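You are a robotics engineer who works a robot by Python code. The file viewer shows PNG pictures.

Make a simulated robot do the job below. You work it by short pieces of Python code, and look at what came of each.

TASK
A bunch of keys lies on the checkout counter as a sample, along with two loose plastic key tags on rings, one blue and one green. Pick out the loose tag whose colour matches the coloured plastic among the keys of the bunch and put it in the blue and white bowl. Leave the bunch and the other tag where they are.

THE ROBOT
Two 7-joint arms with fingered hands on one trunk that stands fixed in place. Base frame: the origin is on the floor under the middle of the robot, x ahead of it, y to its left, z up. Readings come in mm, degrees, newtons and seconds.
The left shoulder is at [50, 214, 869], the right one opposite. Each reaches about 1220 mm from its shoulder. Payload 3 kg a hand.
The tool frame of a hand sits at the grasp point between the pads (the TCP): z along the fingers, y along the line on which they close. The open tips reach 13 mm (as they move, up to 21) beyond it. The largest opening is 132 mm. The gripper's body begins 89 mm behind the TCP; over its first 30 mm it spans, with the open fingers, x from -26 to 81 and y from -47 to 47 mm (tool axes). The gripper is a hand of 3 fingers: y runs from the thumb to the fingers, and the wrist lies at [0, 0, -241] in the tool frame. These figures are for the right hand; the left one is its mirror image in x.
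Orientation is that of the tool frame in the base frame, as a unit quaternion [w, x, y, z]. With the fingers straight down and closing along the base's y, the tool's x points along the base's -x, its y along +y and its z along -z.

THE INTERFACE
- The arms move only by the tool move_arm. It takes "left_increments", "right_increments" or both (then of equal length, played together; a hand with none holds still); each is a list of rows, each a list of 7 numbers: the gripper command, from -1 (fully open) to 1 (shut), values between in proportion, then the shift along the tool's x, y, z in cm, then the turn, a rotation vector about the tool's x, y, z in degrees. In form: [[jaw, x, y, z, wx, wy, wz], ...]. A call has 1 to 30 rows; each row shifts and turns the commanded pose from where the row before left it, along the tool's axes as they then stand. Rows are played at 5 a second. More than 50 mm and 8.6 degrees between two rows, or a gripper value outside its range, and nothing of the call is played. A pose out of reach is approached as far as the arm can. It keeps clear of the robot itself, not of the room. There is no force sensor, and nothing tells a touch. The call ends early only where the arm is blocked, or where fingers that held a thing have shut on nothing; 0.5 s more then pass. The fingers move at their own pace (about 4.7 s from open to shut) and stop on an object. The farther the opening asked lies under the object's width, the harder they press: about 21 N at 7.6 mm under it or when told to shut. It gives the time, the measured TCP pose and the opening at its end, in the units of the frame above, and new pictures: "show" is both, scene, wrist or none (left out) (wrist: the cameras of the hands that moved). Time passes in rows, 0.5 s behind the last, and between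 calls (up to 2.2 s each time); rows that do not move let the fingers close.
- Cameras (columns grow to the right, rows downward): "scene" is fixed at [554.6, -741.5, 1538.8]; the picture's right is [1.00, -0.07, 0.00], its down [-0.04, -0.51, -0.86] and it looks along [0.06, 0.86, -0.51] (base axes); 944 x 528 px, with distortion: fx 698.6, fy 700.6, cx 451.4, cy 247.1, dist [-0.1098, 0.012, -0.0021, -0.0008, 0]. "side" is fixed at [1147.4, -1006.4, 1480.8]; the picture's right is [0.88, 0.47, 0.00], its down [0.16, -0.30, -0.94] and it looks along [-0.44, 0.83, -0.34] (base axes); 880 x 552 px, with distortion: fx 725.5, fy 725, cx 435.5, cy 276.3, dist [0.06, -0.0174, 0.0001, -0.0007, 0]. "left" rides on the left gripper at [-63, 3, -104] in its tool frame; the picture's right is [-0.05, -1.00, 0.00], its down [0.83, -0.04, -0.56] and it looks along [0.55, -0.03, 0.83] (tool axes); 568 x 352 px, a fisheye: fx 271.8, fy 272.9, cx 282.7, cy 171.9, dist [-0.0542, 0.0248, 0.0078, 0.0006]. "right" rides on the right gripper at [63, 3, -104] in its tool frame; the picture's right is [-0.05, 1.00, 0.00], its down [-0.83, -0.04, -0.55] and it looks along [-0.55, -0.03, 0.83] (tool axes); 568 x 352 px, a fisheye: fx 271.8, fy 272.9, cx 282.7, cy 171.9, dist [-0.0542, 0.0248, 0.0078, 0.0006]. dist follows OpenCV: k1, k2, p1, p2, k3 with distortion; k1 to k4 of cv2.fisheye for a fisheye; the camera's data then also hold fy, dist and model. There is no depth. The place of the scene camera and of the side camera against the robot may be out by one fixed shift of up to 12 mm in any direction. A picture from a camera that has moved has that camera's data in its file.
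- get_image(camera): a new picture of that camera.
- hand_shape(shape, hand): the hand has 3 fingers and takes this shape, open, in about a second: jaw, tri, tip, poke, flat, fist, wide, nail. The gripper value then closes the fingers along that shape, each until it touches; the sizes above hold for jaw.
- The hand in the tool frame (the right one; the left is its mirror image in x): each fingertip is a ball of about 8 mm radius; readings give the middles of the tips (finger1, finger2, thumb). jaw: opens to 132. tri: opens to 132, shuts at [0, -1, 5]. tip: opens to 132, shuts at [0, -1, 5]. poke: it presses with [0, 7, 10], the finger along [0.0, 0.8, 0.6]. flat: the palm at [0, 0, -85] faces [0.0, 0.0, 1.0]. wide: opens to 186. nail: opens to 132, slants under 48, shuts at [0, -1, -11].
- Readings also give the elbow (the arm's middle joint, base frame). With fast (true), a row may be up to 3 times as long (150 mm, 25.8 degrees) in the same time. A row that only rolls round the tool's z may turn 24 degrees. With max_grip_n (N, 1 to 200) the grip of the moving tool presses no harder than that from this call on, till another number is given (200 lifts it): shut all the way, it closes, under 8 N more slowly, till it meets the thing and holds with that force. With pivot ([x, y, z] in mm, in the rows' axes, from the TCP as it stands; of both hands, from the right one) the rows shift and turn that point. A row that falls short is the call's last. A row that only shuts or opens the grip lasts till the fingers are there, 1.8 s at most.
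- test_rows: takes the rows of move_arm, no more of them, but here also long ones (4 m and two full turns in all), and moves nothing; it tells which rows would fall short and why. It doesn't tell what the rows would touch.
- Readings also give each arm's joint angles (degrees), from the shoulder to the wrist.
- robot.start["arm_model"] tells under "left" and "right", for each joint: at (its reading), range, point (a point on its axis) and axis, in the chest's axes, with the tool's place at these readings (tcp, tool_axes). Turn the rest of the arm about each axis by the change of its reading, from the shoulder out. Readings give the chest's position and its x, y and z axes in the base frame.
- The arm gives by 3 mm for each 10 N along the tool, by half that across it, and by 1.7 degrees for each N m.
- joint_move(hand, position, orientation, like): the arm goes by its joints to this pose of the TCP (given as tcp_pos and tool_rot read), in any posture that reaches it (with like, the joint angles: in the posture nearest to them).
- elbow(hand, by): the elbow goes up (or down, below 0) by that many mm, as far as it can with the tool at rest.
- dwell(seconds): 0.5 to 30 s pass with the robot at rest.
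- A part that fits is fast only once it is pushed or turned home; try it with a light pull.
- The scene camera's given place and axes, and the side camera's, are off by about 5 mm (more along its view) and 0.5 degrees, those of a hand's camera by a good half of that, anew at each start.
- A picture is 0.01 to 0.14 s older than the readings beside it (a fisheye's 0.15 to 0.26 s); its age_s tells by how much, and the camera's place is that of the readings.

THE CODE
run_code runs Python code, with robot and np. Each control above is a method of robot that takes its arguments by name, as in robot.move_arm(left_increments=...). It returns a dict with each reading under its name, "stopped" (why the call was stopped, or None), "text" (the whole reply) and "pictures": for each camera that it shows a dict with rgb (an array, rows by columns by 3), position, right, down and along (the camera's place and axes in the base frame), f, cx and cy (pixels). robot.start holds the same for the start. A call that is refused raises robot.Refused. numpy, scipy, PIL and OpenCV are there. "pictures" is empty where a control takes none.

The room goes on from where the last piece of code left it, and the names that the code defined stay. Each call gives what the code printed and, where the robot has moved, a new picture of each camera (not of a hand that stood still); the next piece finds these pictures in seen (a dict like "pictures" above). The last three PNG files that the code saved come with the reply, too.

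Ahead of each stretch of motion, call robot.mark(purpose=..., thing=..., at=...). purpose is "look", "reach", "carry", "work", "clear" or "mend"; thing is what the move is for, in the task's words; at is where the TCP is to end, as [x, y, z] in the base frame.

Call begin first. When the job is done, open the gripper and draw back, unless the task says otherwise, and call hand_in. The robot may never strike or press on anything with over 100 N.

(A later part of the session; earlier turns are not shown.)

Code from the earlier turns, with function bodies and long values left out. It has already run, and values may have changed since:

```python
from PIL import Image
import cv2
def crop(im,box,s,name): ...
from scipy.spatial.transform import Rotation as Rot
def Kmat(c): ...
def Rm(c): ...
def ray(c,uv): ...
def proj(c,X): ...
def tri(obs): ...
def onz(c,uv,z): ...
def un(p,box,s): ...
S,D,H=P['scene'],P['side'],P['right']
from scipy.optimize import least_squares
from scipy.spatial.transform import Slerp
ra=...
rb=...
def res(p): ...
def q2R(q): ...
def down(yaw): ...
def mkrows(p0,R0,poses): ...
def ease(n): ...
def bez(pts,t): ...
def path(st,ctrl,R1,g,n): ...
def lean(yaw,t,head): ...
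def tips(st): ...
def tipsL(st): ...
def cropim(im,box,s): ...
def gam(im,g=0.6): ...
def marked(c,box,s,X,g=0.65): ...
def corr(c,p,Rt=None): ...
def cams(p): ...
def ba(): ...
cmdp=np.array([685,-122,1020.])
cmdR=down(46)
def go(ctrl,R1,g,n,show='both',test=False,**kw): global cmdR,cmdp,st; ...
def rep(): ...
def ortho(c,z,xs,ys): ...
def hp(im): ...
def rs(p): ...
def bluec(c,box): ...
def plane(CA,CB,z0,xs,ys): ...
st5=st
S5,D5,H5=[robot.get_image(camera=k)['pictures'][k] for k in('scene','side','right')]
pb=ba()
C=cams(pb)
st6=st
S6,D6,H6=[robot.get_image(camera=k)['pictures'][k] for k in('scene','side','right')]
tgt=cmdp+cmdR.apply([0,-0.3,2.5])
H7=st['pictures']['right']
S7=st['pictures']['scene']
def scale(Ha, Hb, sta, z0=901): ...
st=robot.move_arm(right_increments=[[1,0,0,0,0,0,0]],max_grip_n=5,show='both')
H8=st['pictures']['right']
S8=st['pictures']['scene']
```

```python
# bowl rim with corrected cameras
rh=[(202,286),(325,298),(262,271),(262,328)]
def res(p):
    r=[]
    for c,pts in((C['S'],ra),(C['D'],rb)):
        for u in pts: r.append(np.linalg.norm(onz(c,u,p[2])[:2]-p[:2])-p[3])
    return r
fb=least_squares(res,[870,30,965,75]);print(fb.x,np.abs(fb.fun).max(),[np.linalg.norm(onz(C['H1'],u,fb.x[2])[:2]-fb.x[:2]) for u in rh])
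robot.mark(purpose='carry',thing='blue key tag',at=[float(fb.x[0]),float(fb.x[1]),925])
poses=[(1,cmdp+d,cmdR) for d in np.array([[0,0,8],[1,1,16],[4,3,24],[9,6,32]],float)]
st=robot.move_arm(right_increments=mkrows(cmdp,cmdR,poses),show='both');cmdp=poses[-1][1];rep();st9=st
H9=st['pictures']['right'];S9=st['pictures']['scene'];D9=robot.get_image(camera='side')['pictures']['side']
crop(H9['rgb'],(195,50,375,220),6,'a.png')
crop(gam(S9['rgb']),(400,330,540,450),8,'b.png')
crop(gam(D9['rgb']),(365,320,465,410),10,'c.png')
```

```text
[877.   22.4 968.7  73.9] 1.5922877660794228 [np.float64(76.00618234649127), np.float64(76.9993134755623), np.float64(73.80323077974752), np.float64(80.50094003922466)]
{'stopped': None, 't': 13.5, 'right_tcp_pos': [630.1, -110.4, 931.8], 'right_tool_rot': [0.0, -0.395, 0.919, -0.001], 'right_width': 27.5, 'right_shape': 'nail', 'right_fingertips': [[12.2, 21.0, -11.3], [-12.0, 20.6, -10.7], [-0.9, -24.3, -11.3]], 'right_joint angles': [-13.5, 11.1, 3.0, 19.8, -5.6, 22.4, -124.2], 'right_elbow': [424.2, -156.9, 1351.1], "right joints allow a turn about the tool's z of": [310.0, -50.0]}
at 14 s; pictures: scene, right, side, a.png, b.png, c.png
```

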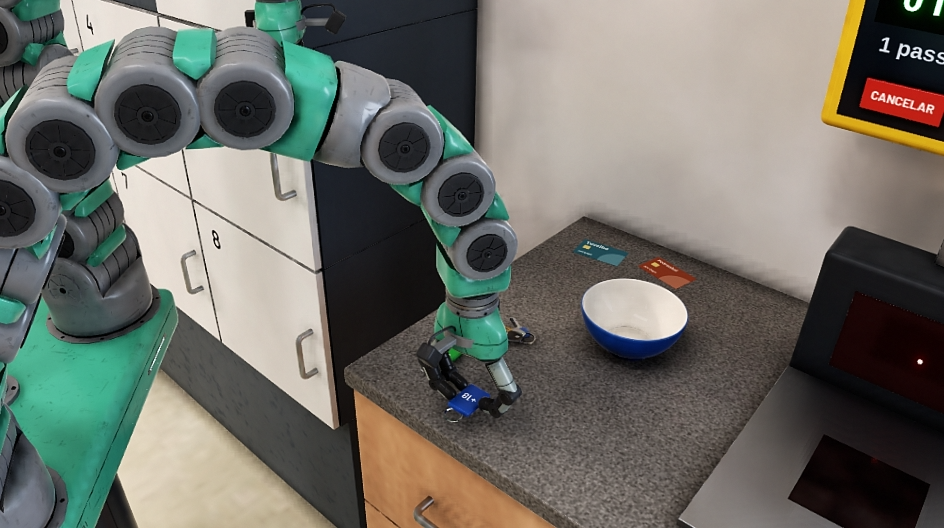

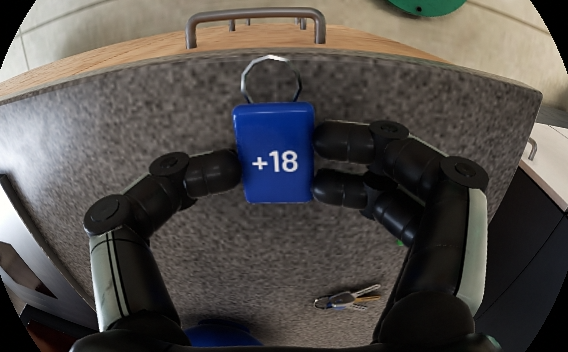

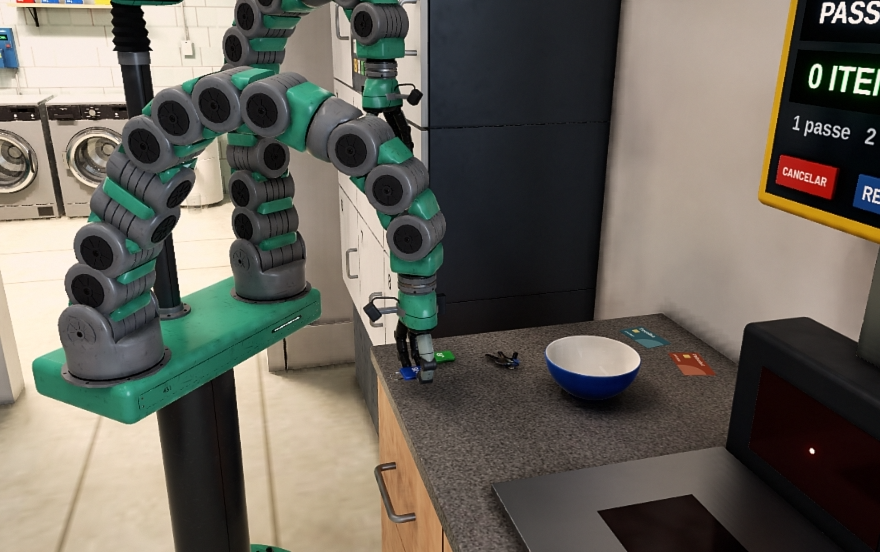

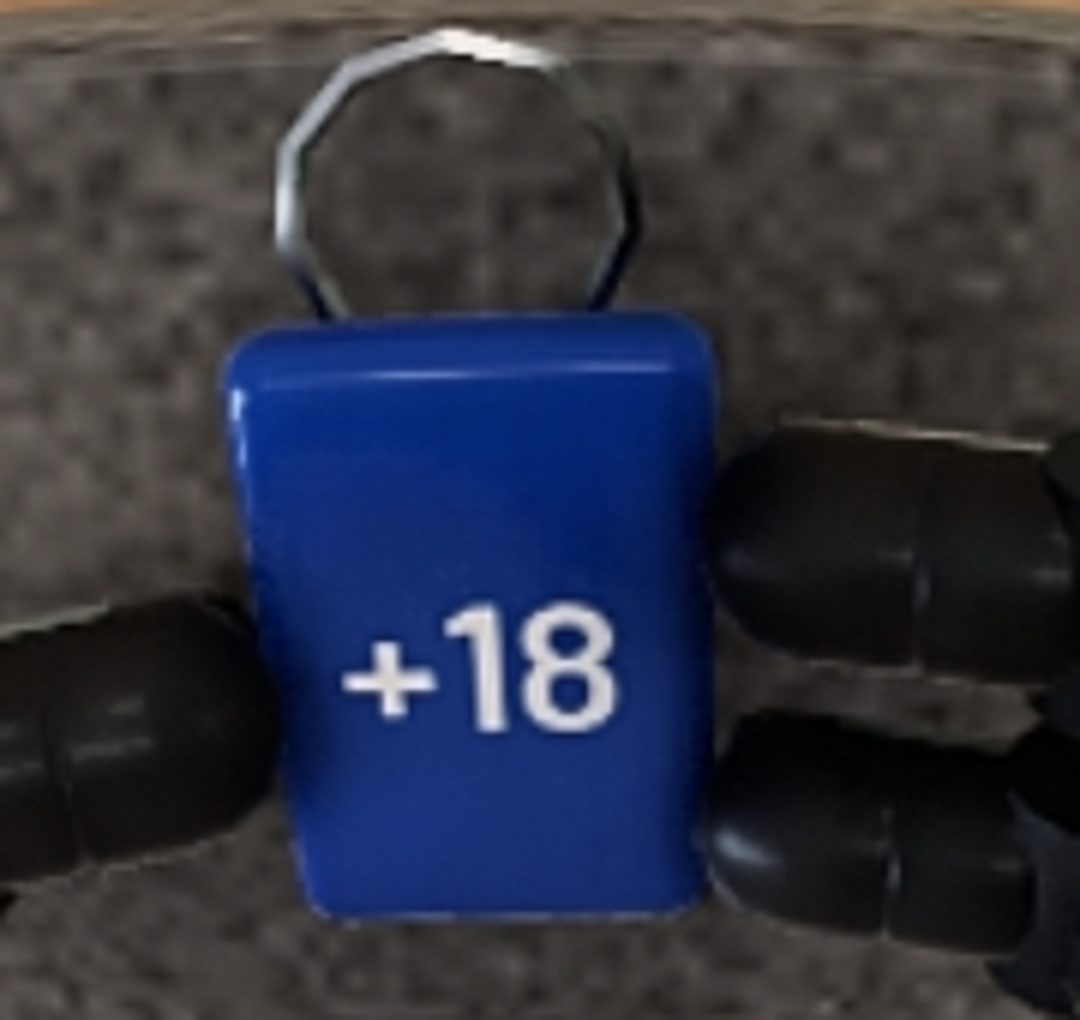

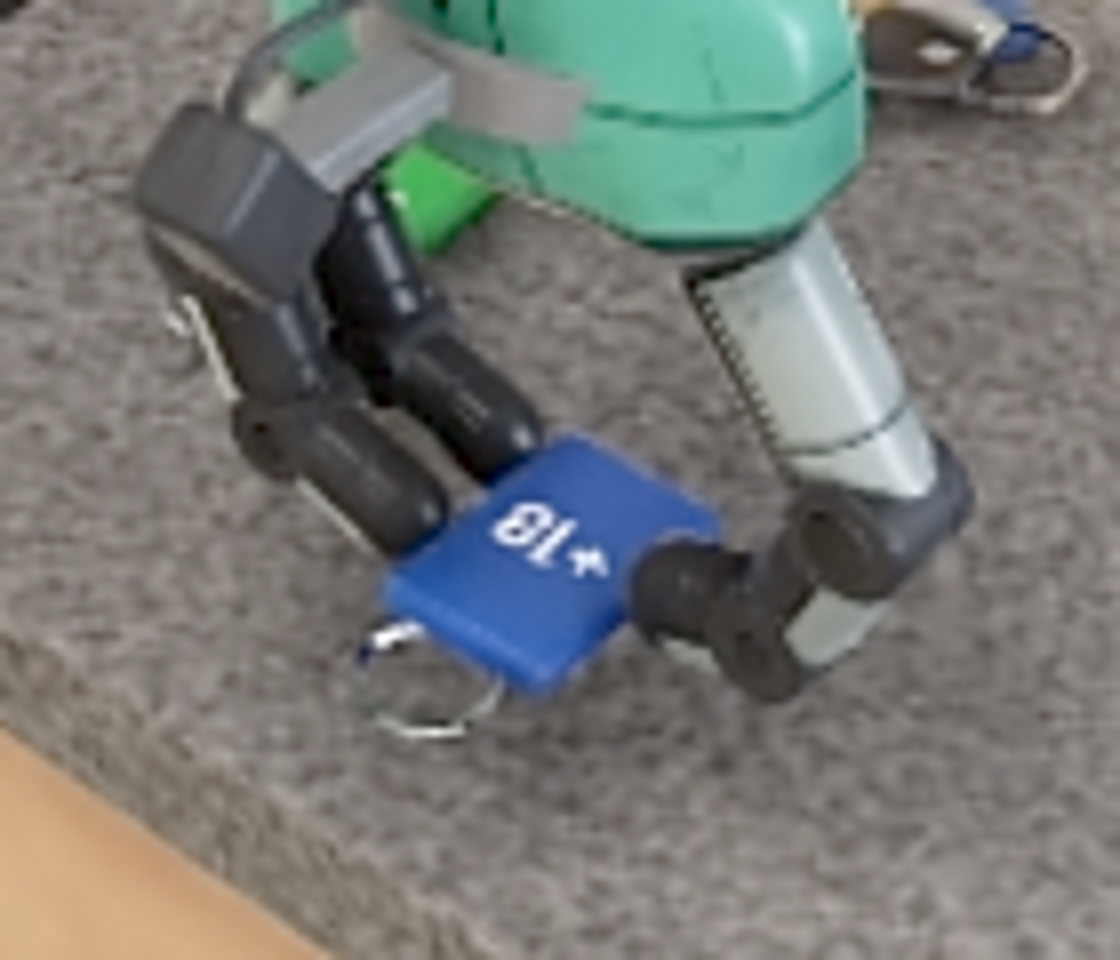

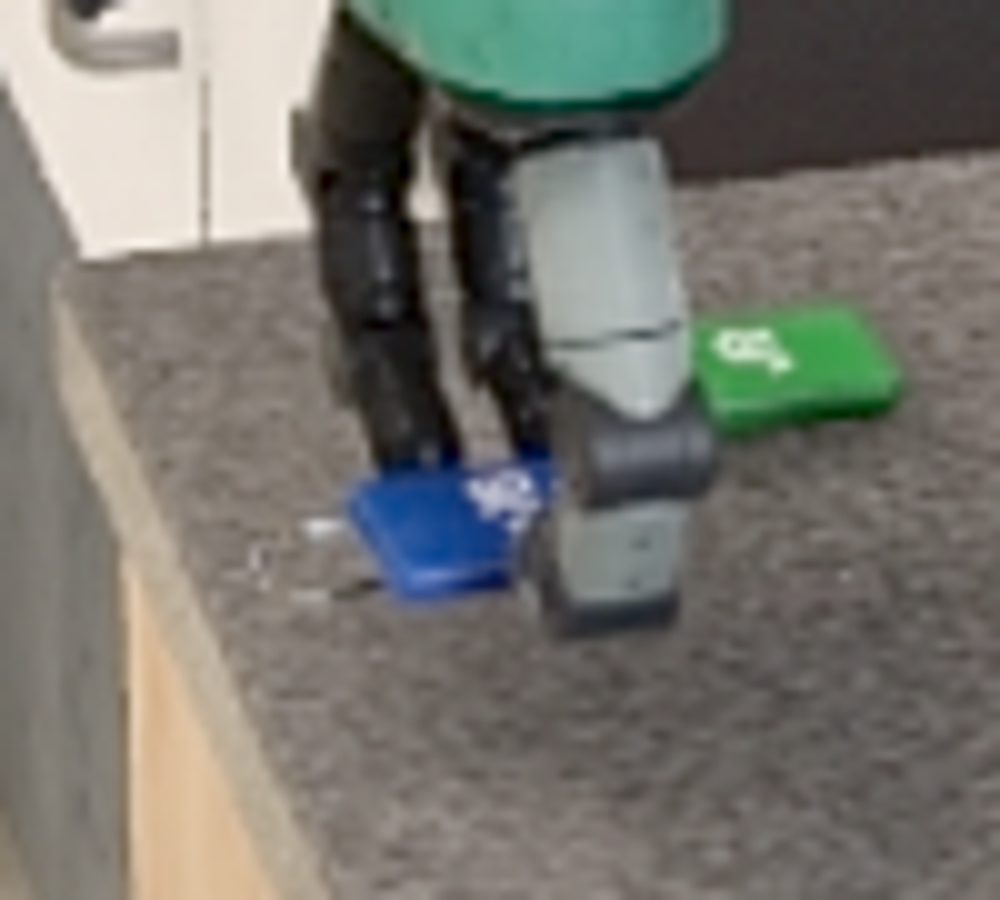

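```python
def toolpt(Hc,st_,u,x):
    R=q2R(st_['right_tool_rot']);c=corr(Hc,pb[12:18],R);o,d=ray(c,u);o=R.inv().apply(o-st_['right_tcp_pos']);d=R.inv().apply(d);return o+d*(x-o[0])/d[0]
J={}
for nm,Hc,s_,us in(('shut',H9,st9,[(169,163),(101,215),(391,128),(466,170)]),('42',H5,st5,[(157,163),(97,213),(409,130),(481,173)])):
    J[nm]=np.array([toolpt(Hc,s_,u,x) for u,x in zip(us,[11,12,21,22])]);print(nm,J[nm])
# bowl profile from the silhouettes: nearest approach of the rays to the axis
bc=fb.x[:2]
sil=[('S',un(p,(560,255),7)) for p in [(160,430),(200,530),(270,625),(360,690),(520,725),(680,697),(780,635),(860,535)]]+[('D',un(p,(525,315),7)) for p in [(150,340),(190,425),(260,510),(350,567),(480,595),(620,567),(720,500),(780,420)]]
zs=np.arange(900,970,2.)
prof=[min(np.linalg.norm(onz(C[k],u,z)[:2]-bc) for k,u in sil) for z in zs];print(np.c_[zs,prof].T)
fl=[un(p,(560,255),7) for p in [(340,528),(380,507),(440,498),(520,508),(580,537),(615,575)]]
for z in(900,905,910,915): print(z,np.array([np.linalg.norm(onz(C['S'],u,z)[:2]-bc) for u in fl]))
```

```text
shut [[ 11.  -43.4 -21.4]
 [ 12.  -58.7 -52.9]
 [ 21.   41.  -21. ]
 [ 22.   55.6 -51. ]]
42 [[ 11.  -47.8 -21.9]
 [ 12.  -59.8 -53.1]
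 [ 21.   48.9 -24. ]
 [ 22.   61.7 -54.2]]
[[900.  902.  904.  906.  908.  910.  912.  914.  916.  918.  920.  922.
  924.  926.  928.  930.  932.  934.  936.  938.  940.  942.  944.  946.
  948.  950.  952.  954.  956.  958.  960.  962.  964.  966.  968. ]
 [ 22.2  25.7  29.2  32.7  36.3  39.9  43.   45.2  47.3  49.6  52.1  54.5
   56.6  58.3  59.5  60.4  61.5  62.9  64.3  65.7  67.1  68.3  69.3  69.4
   69.8  70.3  71.1  71.9  72.3  72.8  73.5  74.2  75.   75.9  77. ]]
900 [42.6 45.5 47.2 47.5 44.7 39.9]
905 [38.3 39.8 40.6 40.7 38.5 34.9]
910 [34.8 34.6 34.1 33.8 32.5 30.7]
915 [32.3 30.  27.7 27.  26.9 27.6]
at 14 s; pictures: none, as the robot has not moved
```

```python
inner=np.array([[0,911],[28,912],[38,916],[45,921],[55,931],[61.5,941],[66,951],[69,961],[71,969],[75,969.5]])
ip=np.concatenate([np.linspace(a,b,20) for a,b in zip(inner,inner[1:])])
def handpts(w):
    k=(w-27.5)/14.5;j=J['shut']+(J['42']-J['shut'])*k;pts=[]
    ang=np.linspace(0,2*np.pi,16,endpoint=False)
    for (d,m,xsx,sg) in((j[0],j[1],(-11,0,11),-1),(j[2],j[3],(-22,0,22),1)):
        tip=np.array([0,sg*(w/2+8.5)-1,-11.3])
        for c,r in[(d,9),(m,10.5),((d+m)/2,9),((d+tip)/2,8.5),(tip,9)]:
            for x in xsx: pts+=[[x,c[1]+r*np.cos(a),c[2]+r*np.sin(a)] for a in ang]
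    return np.array(pts)
tagp=np.array([[x,y,-3] for x in(-23,24) for y in(-17,14)]+[[44,-1.5,-4],[38,9,-4],[38,-12,-4]])
def clear(pts,p,R):
    X=p+R.apply(pts);q=np.c_[np.linalg.norm(X[:,:2]-bc,axis=1),X[:,2]]
    d=np.linalg.norm(q[:,None]-ip[None],axis=2).min(1);s=np.where(q[:,1]<np.interp(q[:,0],inner[:,0],inner[:,1]),-1,1);return (d*s).min()
hpn=handpts(38)
for yaw,t in[(16,15),(16,18),(16,22),(16,28),(46,18),(46,22)]:
    R=lean(yaw,t,16)
    for z in(930,934,938,942):
        b=max((clear(hpn,np.array([bc[0]+dx,bc[1]+dy,z]),R),dx,dy) for dx in range(0,36,3) for dy in range(-4,14,1))
        p=np.array([bc[0]+b[1],bc[1]+b[2],z]);print(yaw,t,z,np.round(b,1),round(clear(tagp,p,R),1))
for t in(15,17,19,21):
    R=lean(16,t,16)
    print(t,robot.test_rows(right_increments=mkrows(cmdp,cmdR,[(1,[720,-65,1005],lean(35,t/2,16)),(1,[862,18,1000],R),(1,[893,27,938],R)]))['text'].split('\n')[0])
```

```text
16 15 930 [ 2.9 18.   3. ] 10.6
16 15 934 [ 4.9 15.   2. ] 13.1
16 15 938 [ 6.9 12.   2. ] 15.5
16 15 942 [ 8. 12.  2.] 18.8
16 18 930 [ 1.9 21.   4. ] 8.4
16 18 934 [ 4.2 18.   2. ] 12.2
16 18 938 [ 6.6 18.   3. ] 16.1
16 18 942 [ 7.8 15.   3. ] 18.8
16 22 930 [ 1.2 24.   5. ] 5.6
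16 22 934 [ 3.2 24.   4. ] 9.6
16 22 938 [ 5.5 21.   3. ] 13.4
16 22 942 [ 7.4 18.   4. ] 17.4
16 28 930 [ 0.1 30.   7. ] 1.5
16 28 934 [ 1.6 30.   6. ] 5.5
16 28 938 [ 3.4 27.   4. ] 9.3
16 28 942 [ 5.3 27.   5. ] 13.4
46 18 930 [ 1.7 18.   0. ] 7.2
46 18 934 [ 2.7 18.   0. ] 10.5
46 18 938 [ 4. 18.  0.] 13.7
46 18 942 [ 5.3 18.   1. ] 17.6
46 22 930 [ 1. 21.  1.] 5.6
46 22 934 [ 2.3 24.   6. ] 11.4
46 22 938 [ 3.3 24.   6. ] 14.7
46 22 942 [ 4.4 24.   6. ] 16.3
15 right hand would fall short: row 2, 3 (row 2: the arm can't take that pose from this posture; short by 9.0 mm and 1.0 degrees; no clear posture reaches the last pose from here; it does with the tool turned by [13.0, -7.0, 3.0] degrees about the base axes)
17 right hand would fall short: row 3 (row 3: the arm can't take that pose from this posture; short by 36.0 mm and 0.0 degrees; no clear posture reaches the last pose from here; it does with the tool turned by [13.0, -7.0, 3.0] degrees about the base axes)
19 every row is in reach
21 every row is in reach
at 14 s; pictures: scene, side
```

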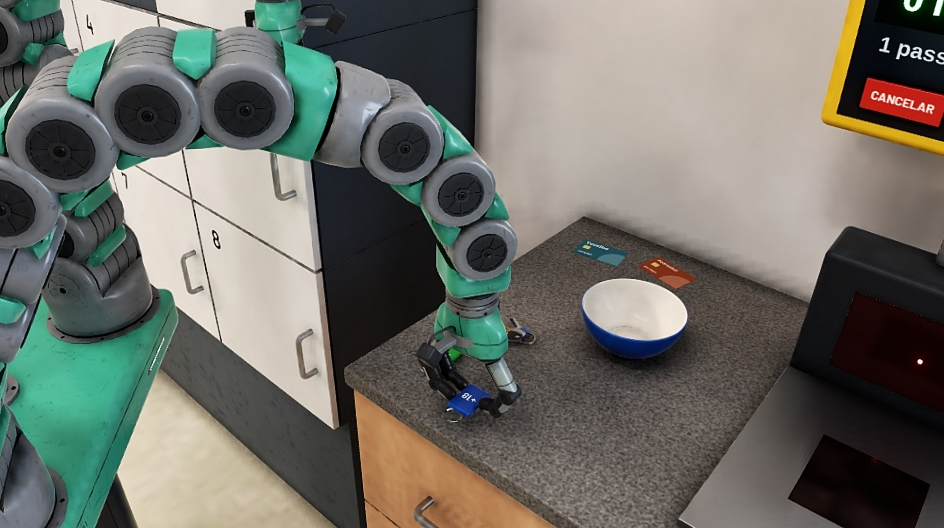

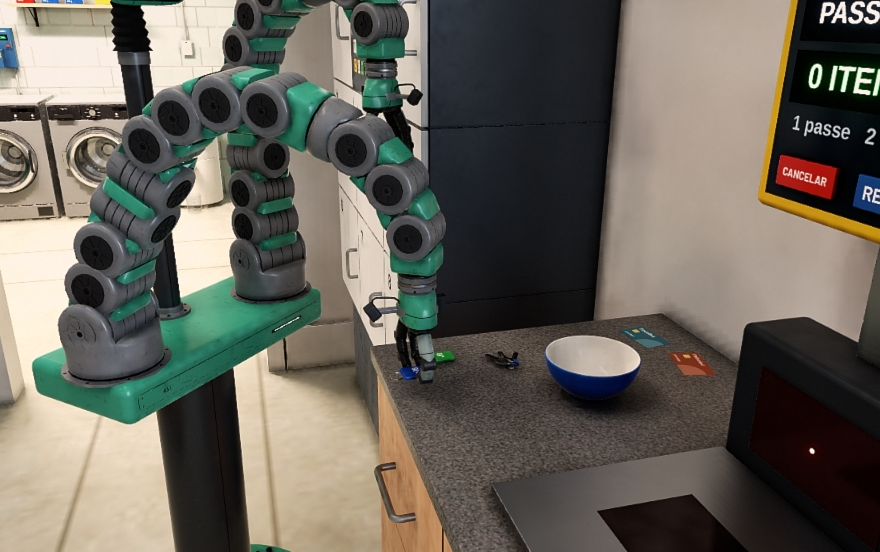

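```python
Rb=lean(16,22,16);ctrl=[[665,-92,1015],[835,0,1055],[886,23,988]];n=14
sl=Slerp([0,1],Rot.concatenate([cmdR,Rb]))
poses=[(1,bez([cmdp]+ctrl,t),sl(min(t,1))) for t in ease(n)]
print([round(min(clear(tagp,p,R),clear(hpn,p,R))) for g,p,R in poses])
tr=robot.test_rows(right_increments=mkrows(cmdp,cmdR,poses+[(1,[899,26,935],Rb)]))['text'];print(tr)
if tr.startswith('every'):
    robot.mark(purpose='carry',thing='blue key tag',at=[899,26,935])
    go(ctrl,Rb,1,n)
    st10=st
    S10,D10,H10=[robot.get_image(camera=k)['pictures'][k] for k in('scene','side','right')]
    ring=np.array([[bc[0]+74*np.cos(a),bc[1]+74*np.sin(a),968.7] for a in np.linspace(0,2*np.pi,48,endpoint=False)])
    def over(c,box,s,X,name):
        im=cropim(c['rgb'],box,s).copy()
        for u in (proj(c,X)+.5-box[:2])*s: cv2.circle(im,tuple(int(v) for v in u),2,(255,0,0),-1)
        Image.fromarray(im).save(name)
    over(corr(H10,pb[12:18],q2R(st['right_tool_rot'])),(0,0,568,352),2,ring,'a.png')
    over(corr(S10,pb[:6]),(540,200,720,375),5,ring,'b.png')
```

```text
[-243, -234, -220, 133, 111, 89, 71, 60, 54, 42, 32, 30, 34, 31]
every row is in reach
right fingertips at the last pose, as now bent (base frame): [[879.0, 41.0, 941.0], [901.0, 47.0, 950.0], [902.0, 1.0, 947.0]]
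{'stopped': None, 't': 16.9, 'right_tcp_pos': [886.5, 21.7, 988.0], 'right_tool_rot': [0.188, -0.135, 0.972, 0.024], 'right_width': 27.5, 'right_shape': 'nail', 'right_fingertips': [[12.2, 21.0, -11.3], [-12.0, 20.6, -10.7], [-0.9, -24.3, -11.3]], 'right_joint angles': [-18.0, 23.2, 1.4, 0.5, -1.0, 28.8, -90.9], 'right_elbow': [538.9, -70.1, 1228.8], "right joints allow a turn about the tool's z of": [260.0, -80.0]}
at 17 s; pictures: scene, right, side, a.png, b.png
```

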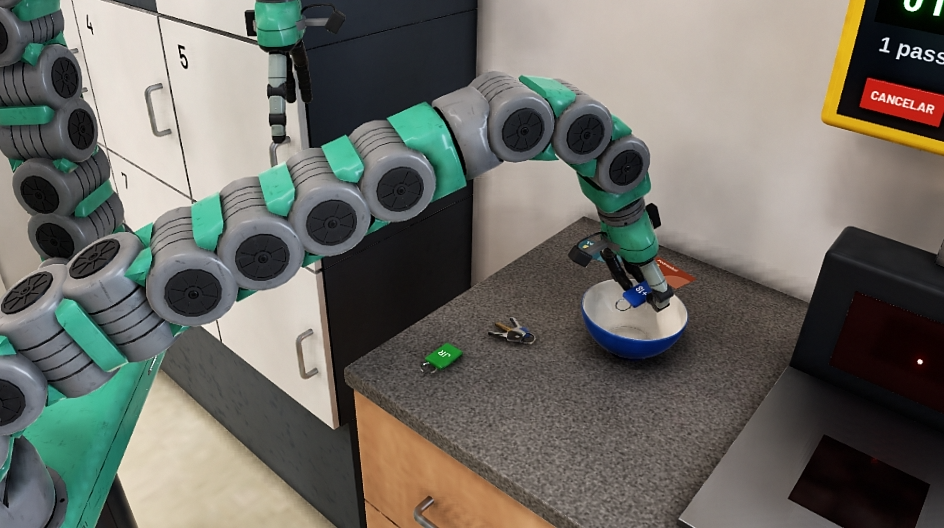

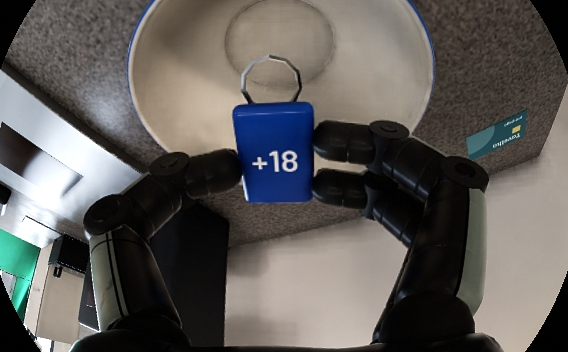

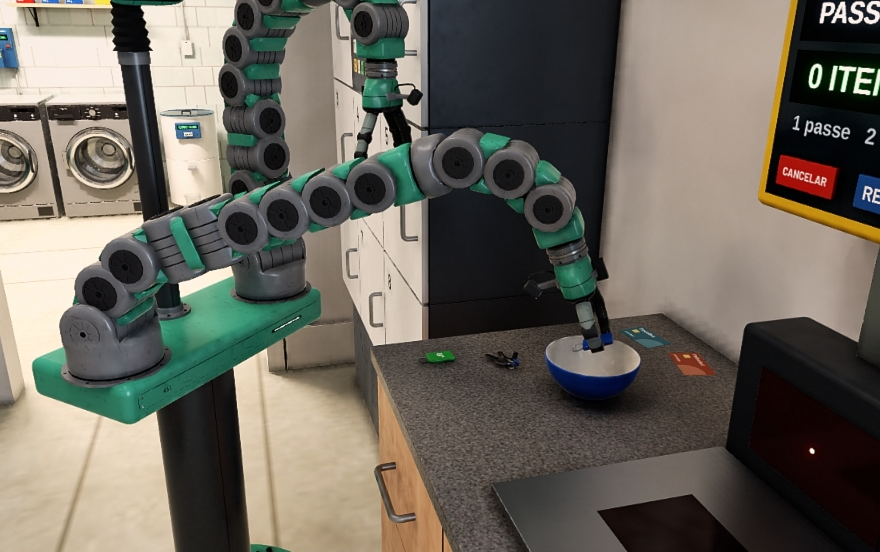

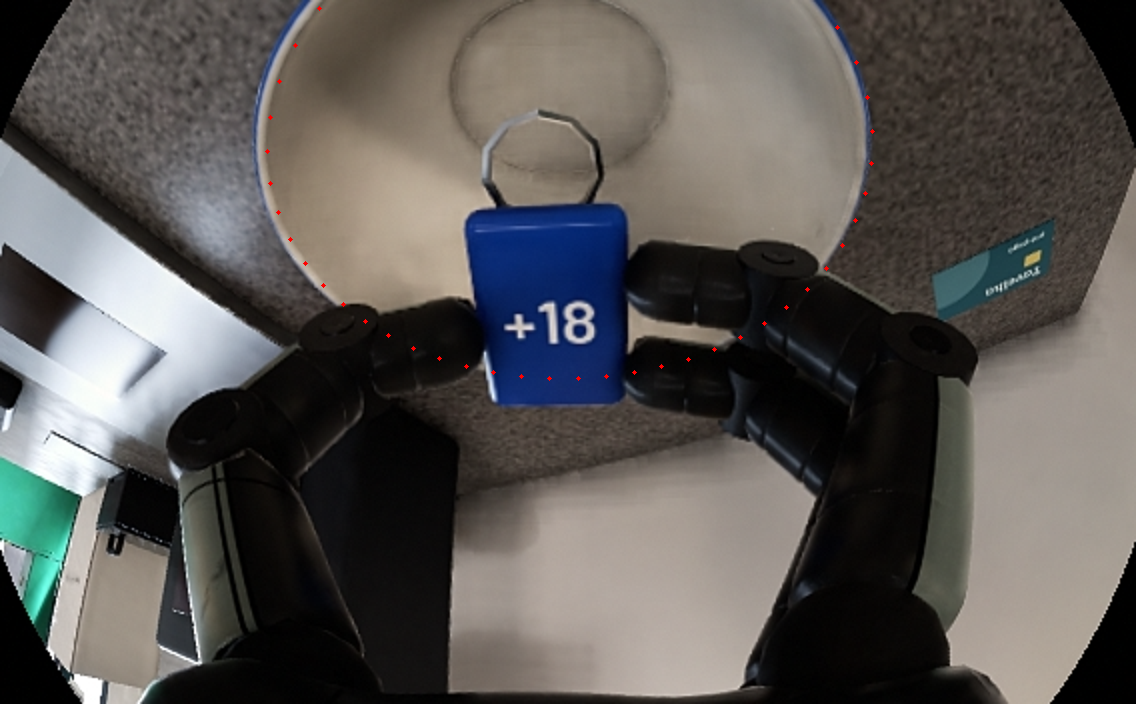

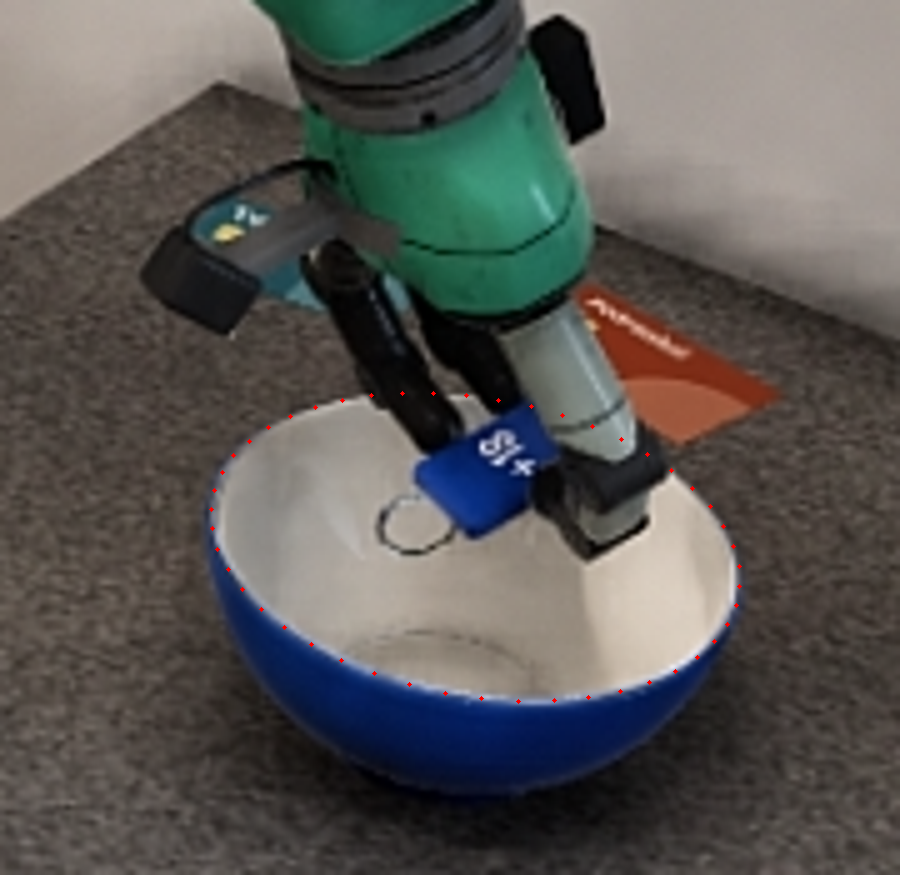

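```python
go([[899,26,935]],Rb,1,6)
crop(st['pictures']['scene']['rgb'],(540,220,720,375),5,'a.png')
if st['stopped'] is None:
    robot.mark(purpose='clear',thing='blue key tag',at=[899,26,935])
    st=robot.move_arm(right_increments=[[0.41,0,0,0,0,0,0]],show='both');rep()
    crop(st['pictures']['scene']['rgb'],(540,220,720,375),5,'b.png')
```

```text
{'stopped': None, 't': 18.4, 'right_tcp_pos': [900.6, 23.6, 937.2], 'right_tool_rot': [0.188, -0.135, 0.972, 0.024], 'right_width': 27.5, 'right_shape': 'nail', 'right_fingertips': [[12.2, 21.0, -11.3], [-12.0, 20.6, -10.7], [-0.9, -24.3, -11.3]], 'right_joint angles': [-17.5, 24.3, 1.2, 1.1, -0.7, 26.9, -90.8], 'right_elbow': [558.0, -70.9, 1197.3], "right joints allow a turn about the tool's z of": [260.0, -80.0]}
{'stopped': None, 't': 19.8, 'right_tcp_pos': [900.4, 23.9, 936.8], 'right_tool_rot': [0.188, -0.135, 0.972, 0.024], 'right_width': 38.5, 'right_shape': 'nail', 'right_fingertips': [[12.5, 26.8, -11.0], [-11.6, 28.0, -9.8], [0.5, -28.9, -11.8]], 'right_joint angles': [-17.5, 24.3, 1.2, 1.1, -0.7, 26.9, -90.8], 'right_elbow': [558.0, -70.9, 1197.3], "right joints allow a turn about the tool's z of": [260.0, -80.0]}
at 20 s; pictures: scene, right, side, a.png, b.png
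```

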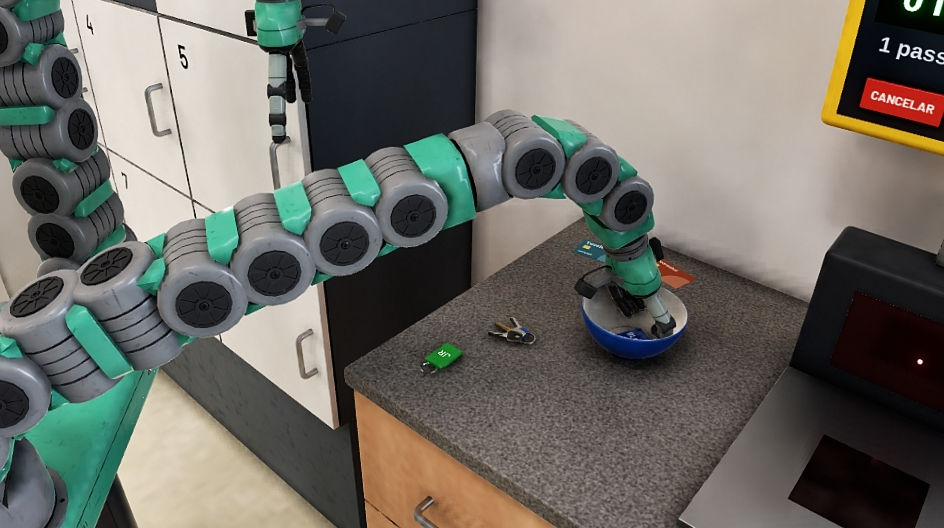

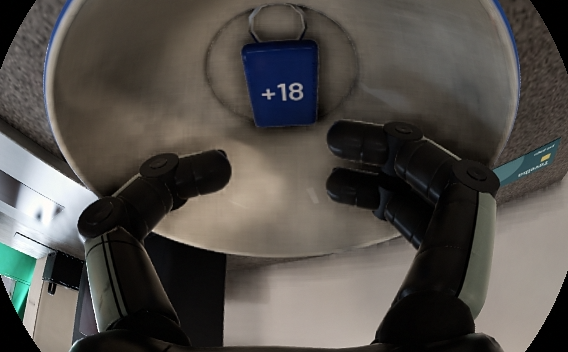

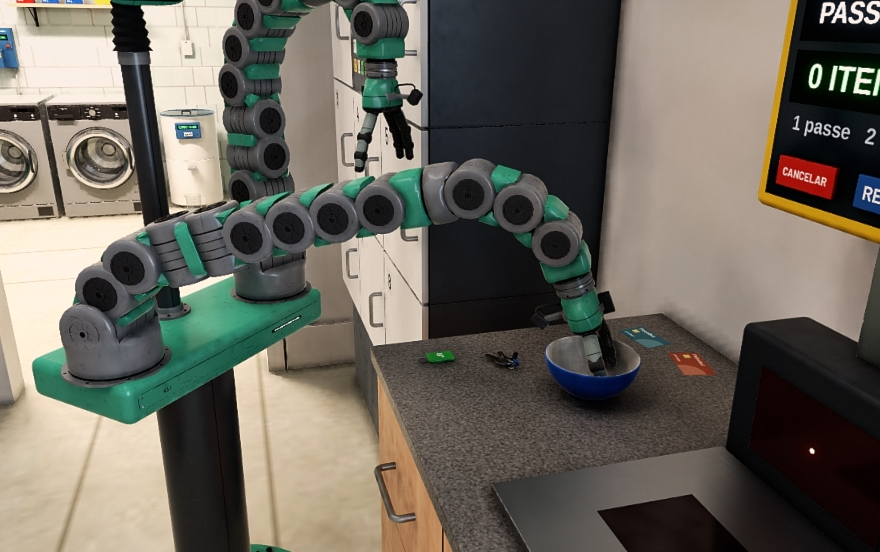

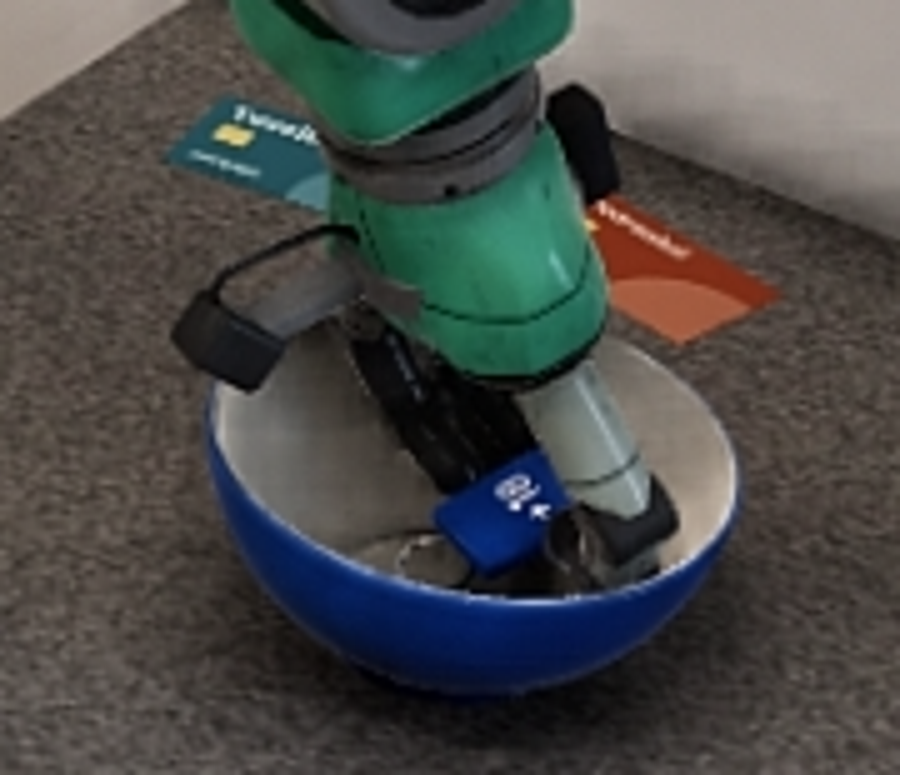

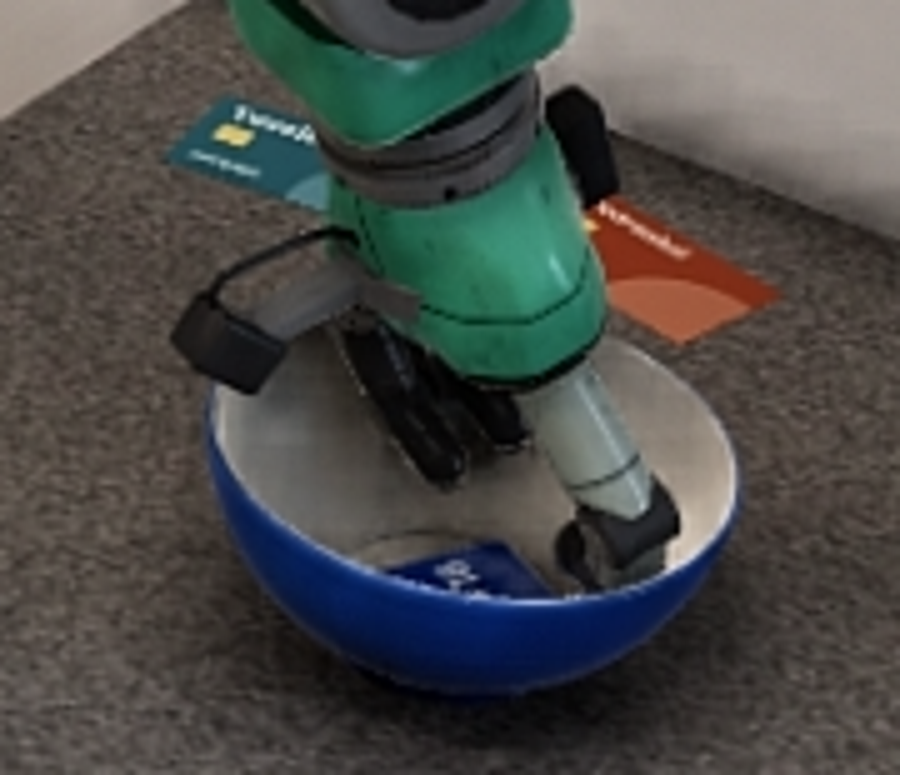

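```python
ctrl=[[880,21,1030],[770,-15,1120]];n=12
poses=[]
for t in ease(n):
    p=bez([cmdp]+ctrl,t);poses.append((0.41 if p[2]<1000 else -1,p,Rb))
rows=mkrows(cmdp,cmdR,poses)+[[-1,0,0,0,0,0,0]]
tr=robot.test_rows(right_increments=rows)['text'];print(tr)
if tr.startswith('every'):
    robot.mark(purpose='clear',thing='blue key tag',at=ctrl[-1])
    st=robot.move_arm(right_increments=rows,max_grip_n=200,show='both');rep()
    Sf=st['pictures']['scene']
    Image.fromarray(np.vstack([cropim(S['rgb'],(400,230,720,440),3),cropim(Sf['rgb'],(400,230,720,440),3)])).save('a.png')
```

```text
every row is in reach
right fingertips at the last pose, as now bent (base frame): [[749.0, 6.0, 1126.0], [770.0, 13.0, 1134.0], [774.0, -45.0, 1132.0]]
{'stopped': None, 't': 22.8, 'right_tcp_pos': [770.3, -17.2, 1119.9], 'right_tool_rot': [0.189, -0.136, 0.972, 0.024], 'right_width': 131.4, 'right_shape': 'nail', 'right_fingertips': [[12.3, 74.2, 4.4], [-11.9, 74.8, 4.5], [-0.2, -76.2, 4.2]], 'right_joint angles': [-16.1, 13.1, 0.4, 9.8, -0.8, 26.4, -90.6], 'right_elbow': [424.2, -110.2, 1386.0], "right joints allow a turn about the tool's z of": [260.0, -80.0]}
at 23 s; pictures: scene, right, side, a.png
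```

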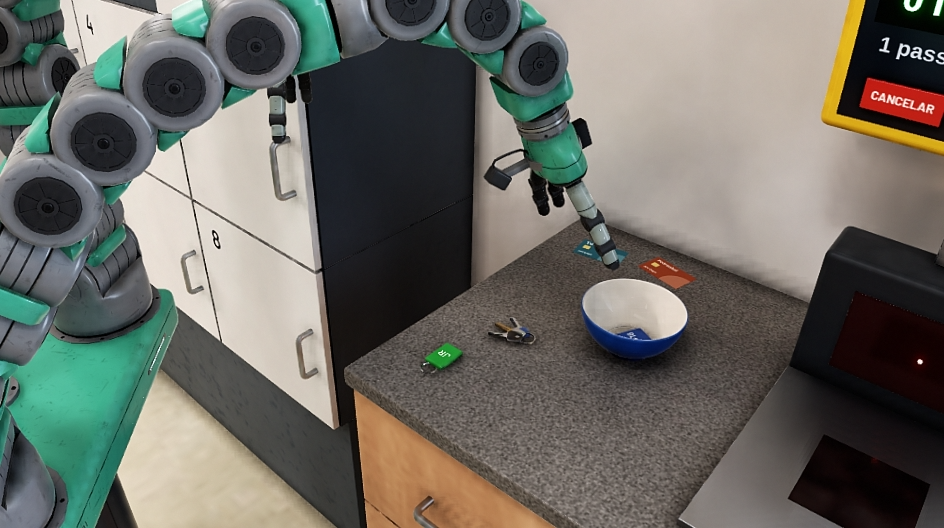

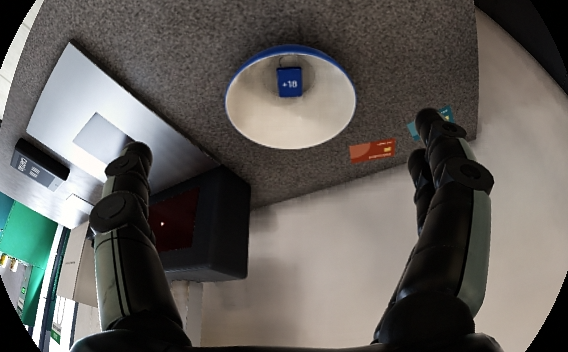

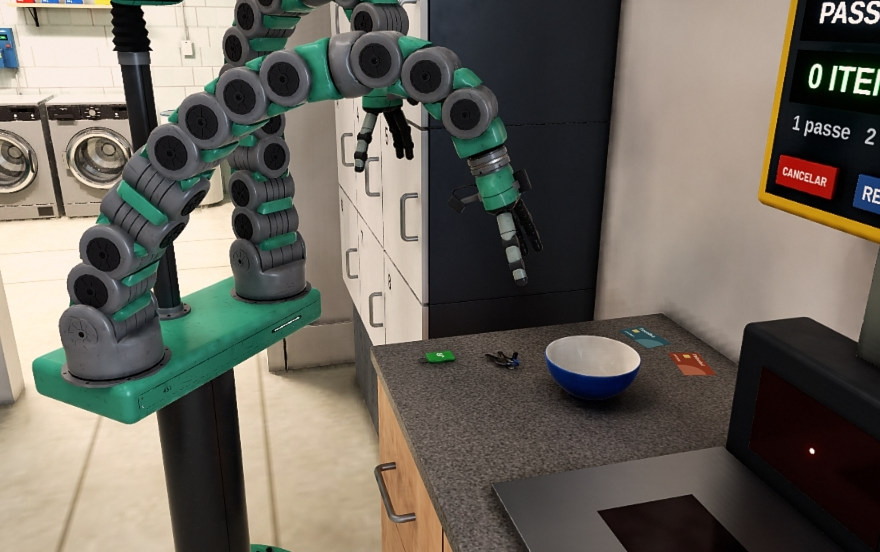

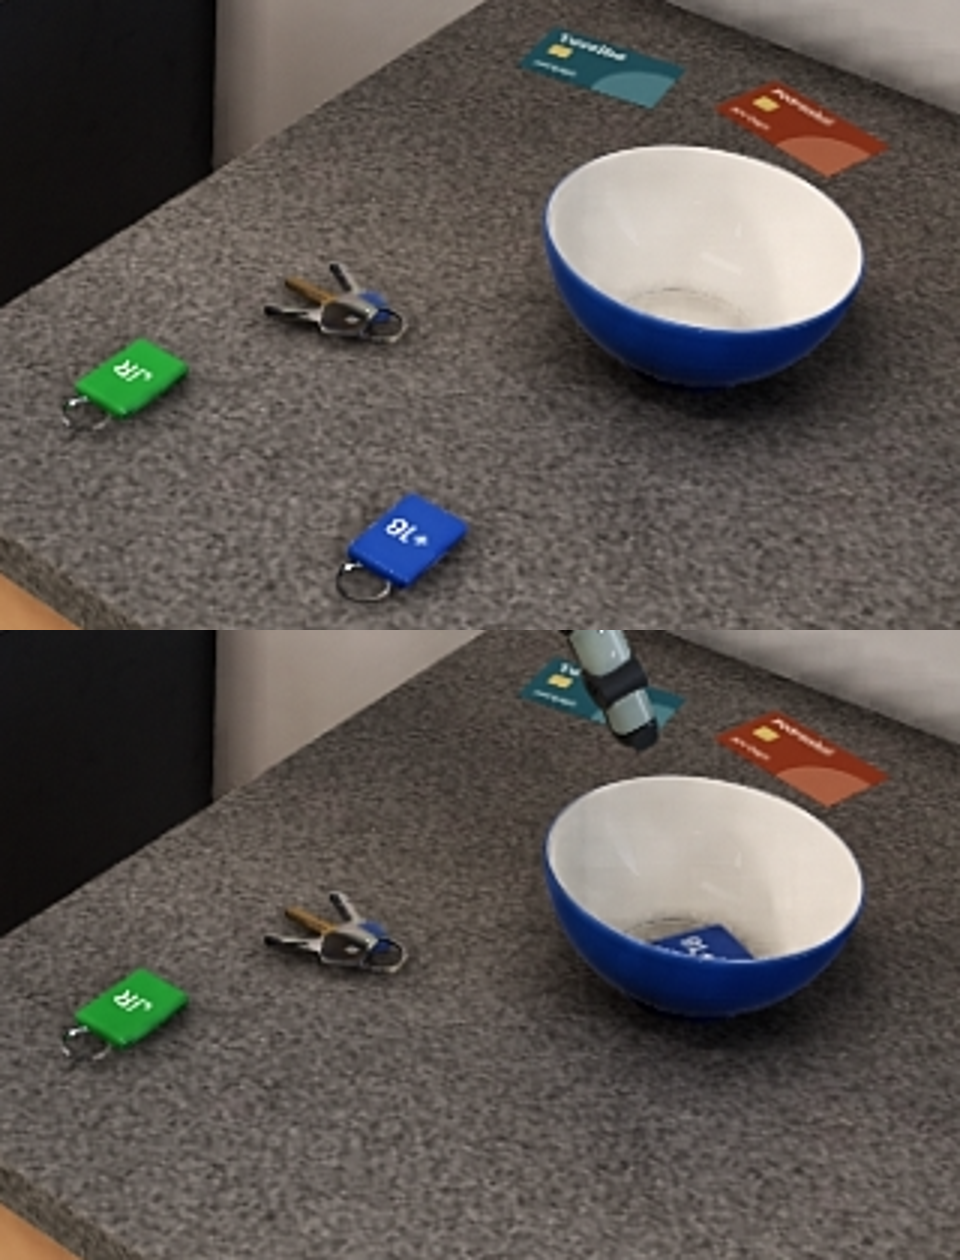

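Request:
hand_in()

```text
Handed in.
```

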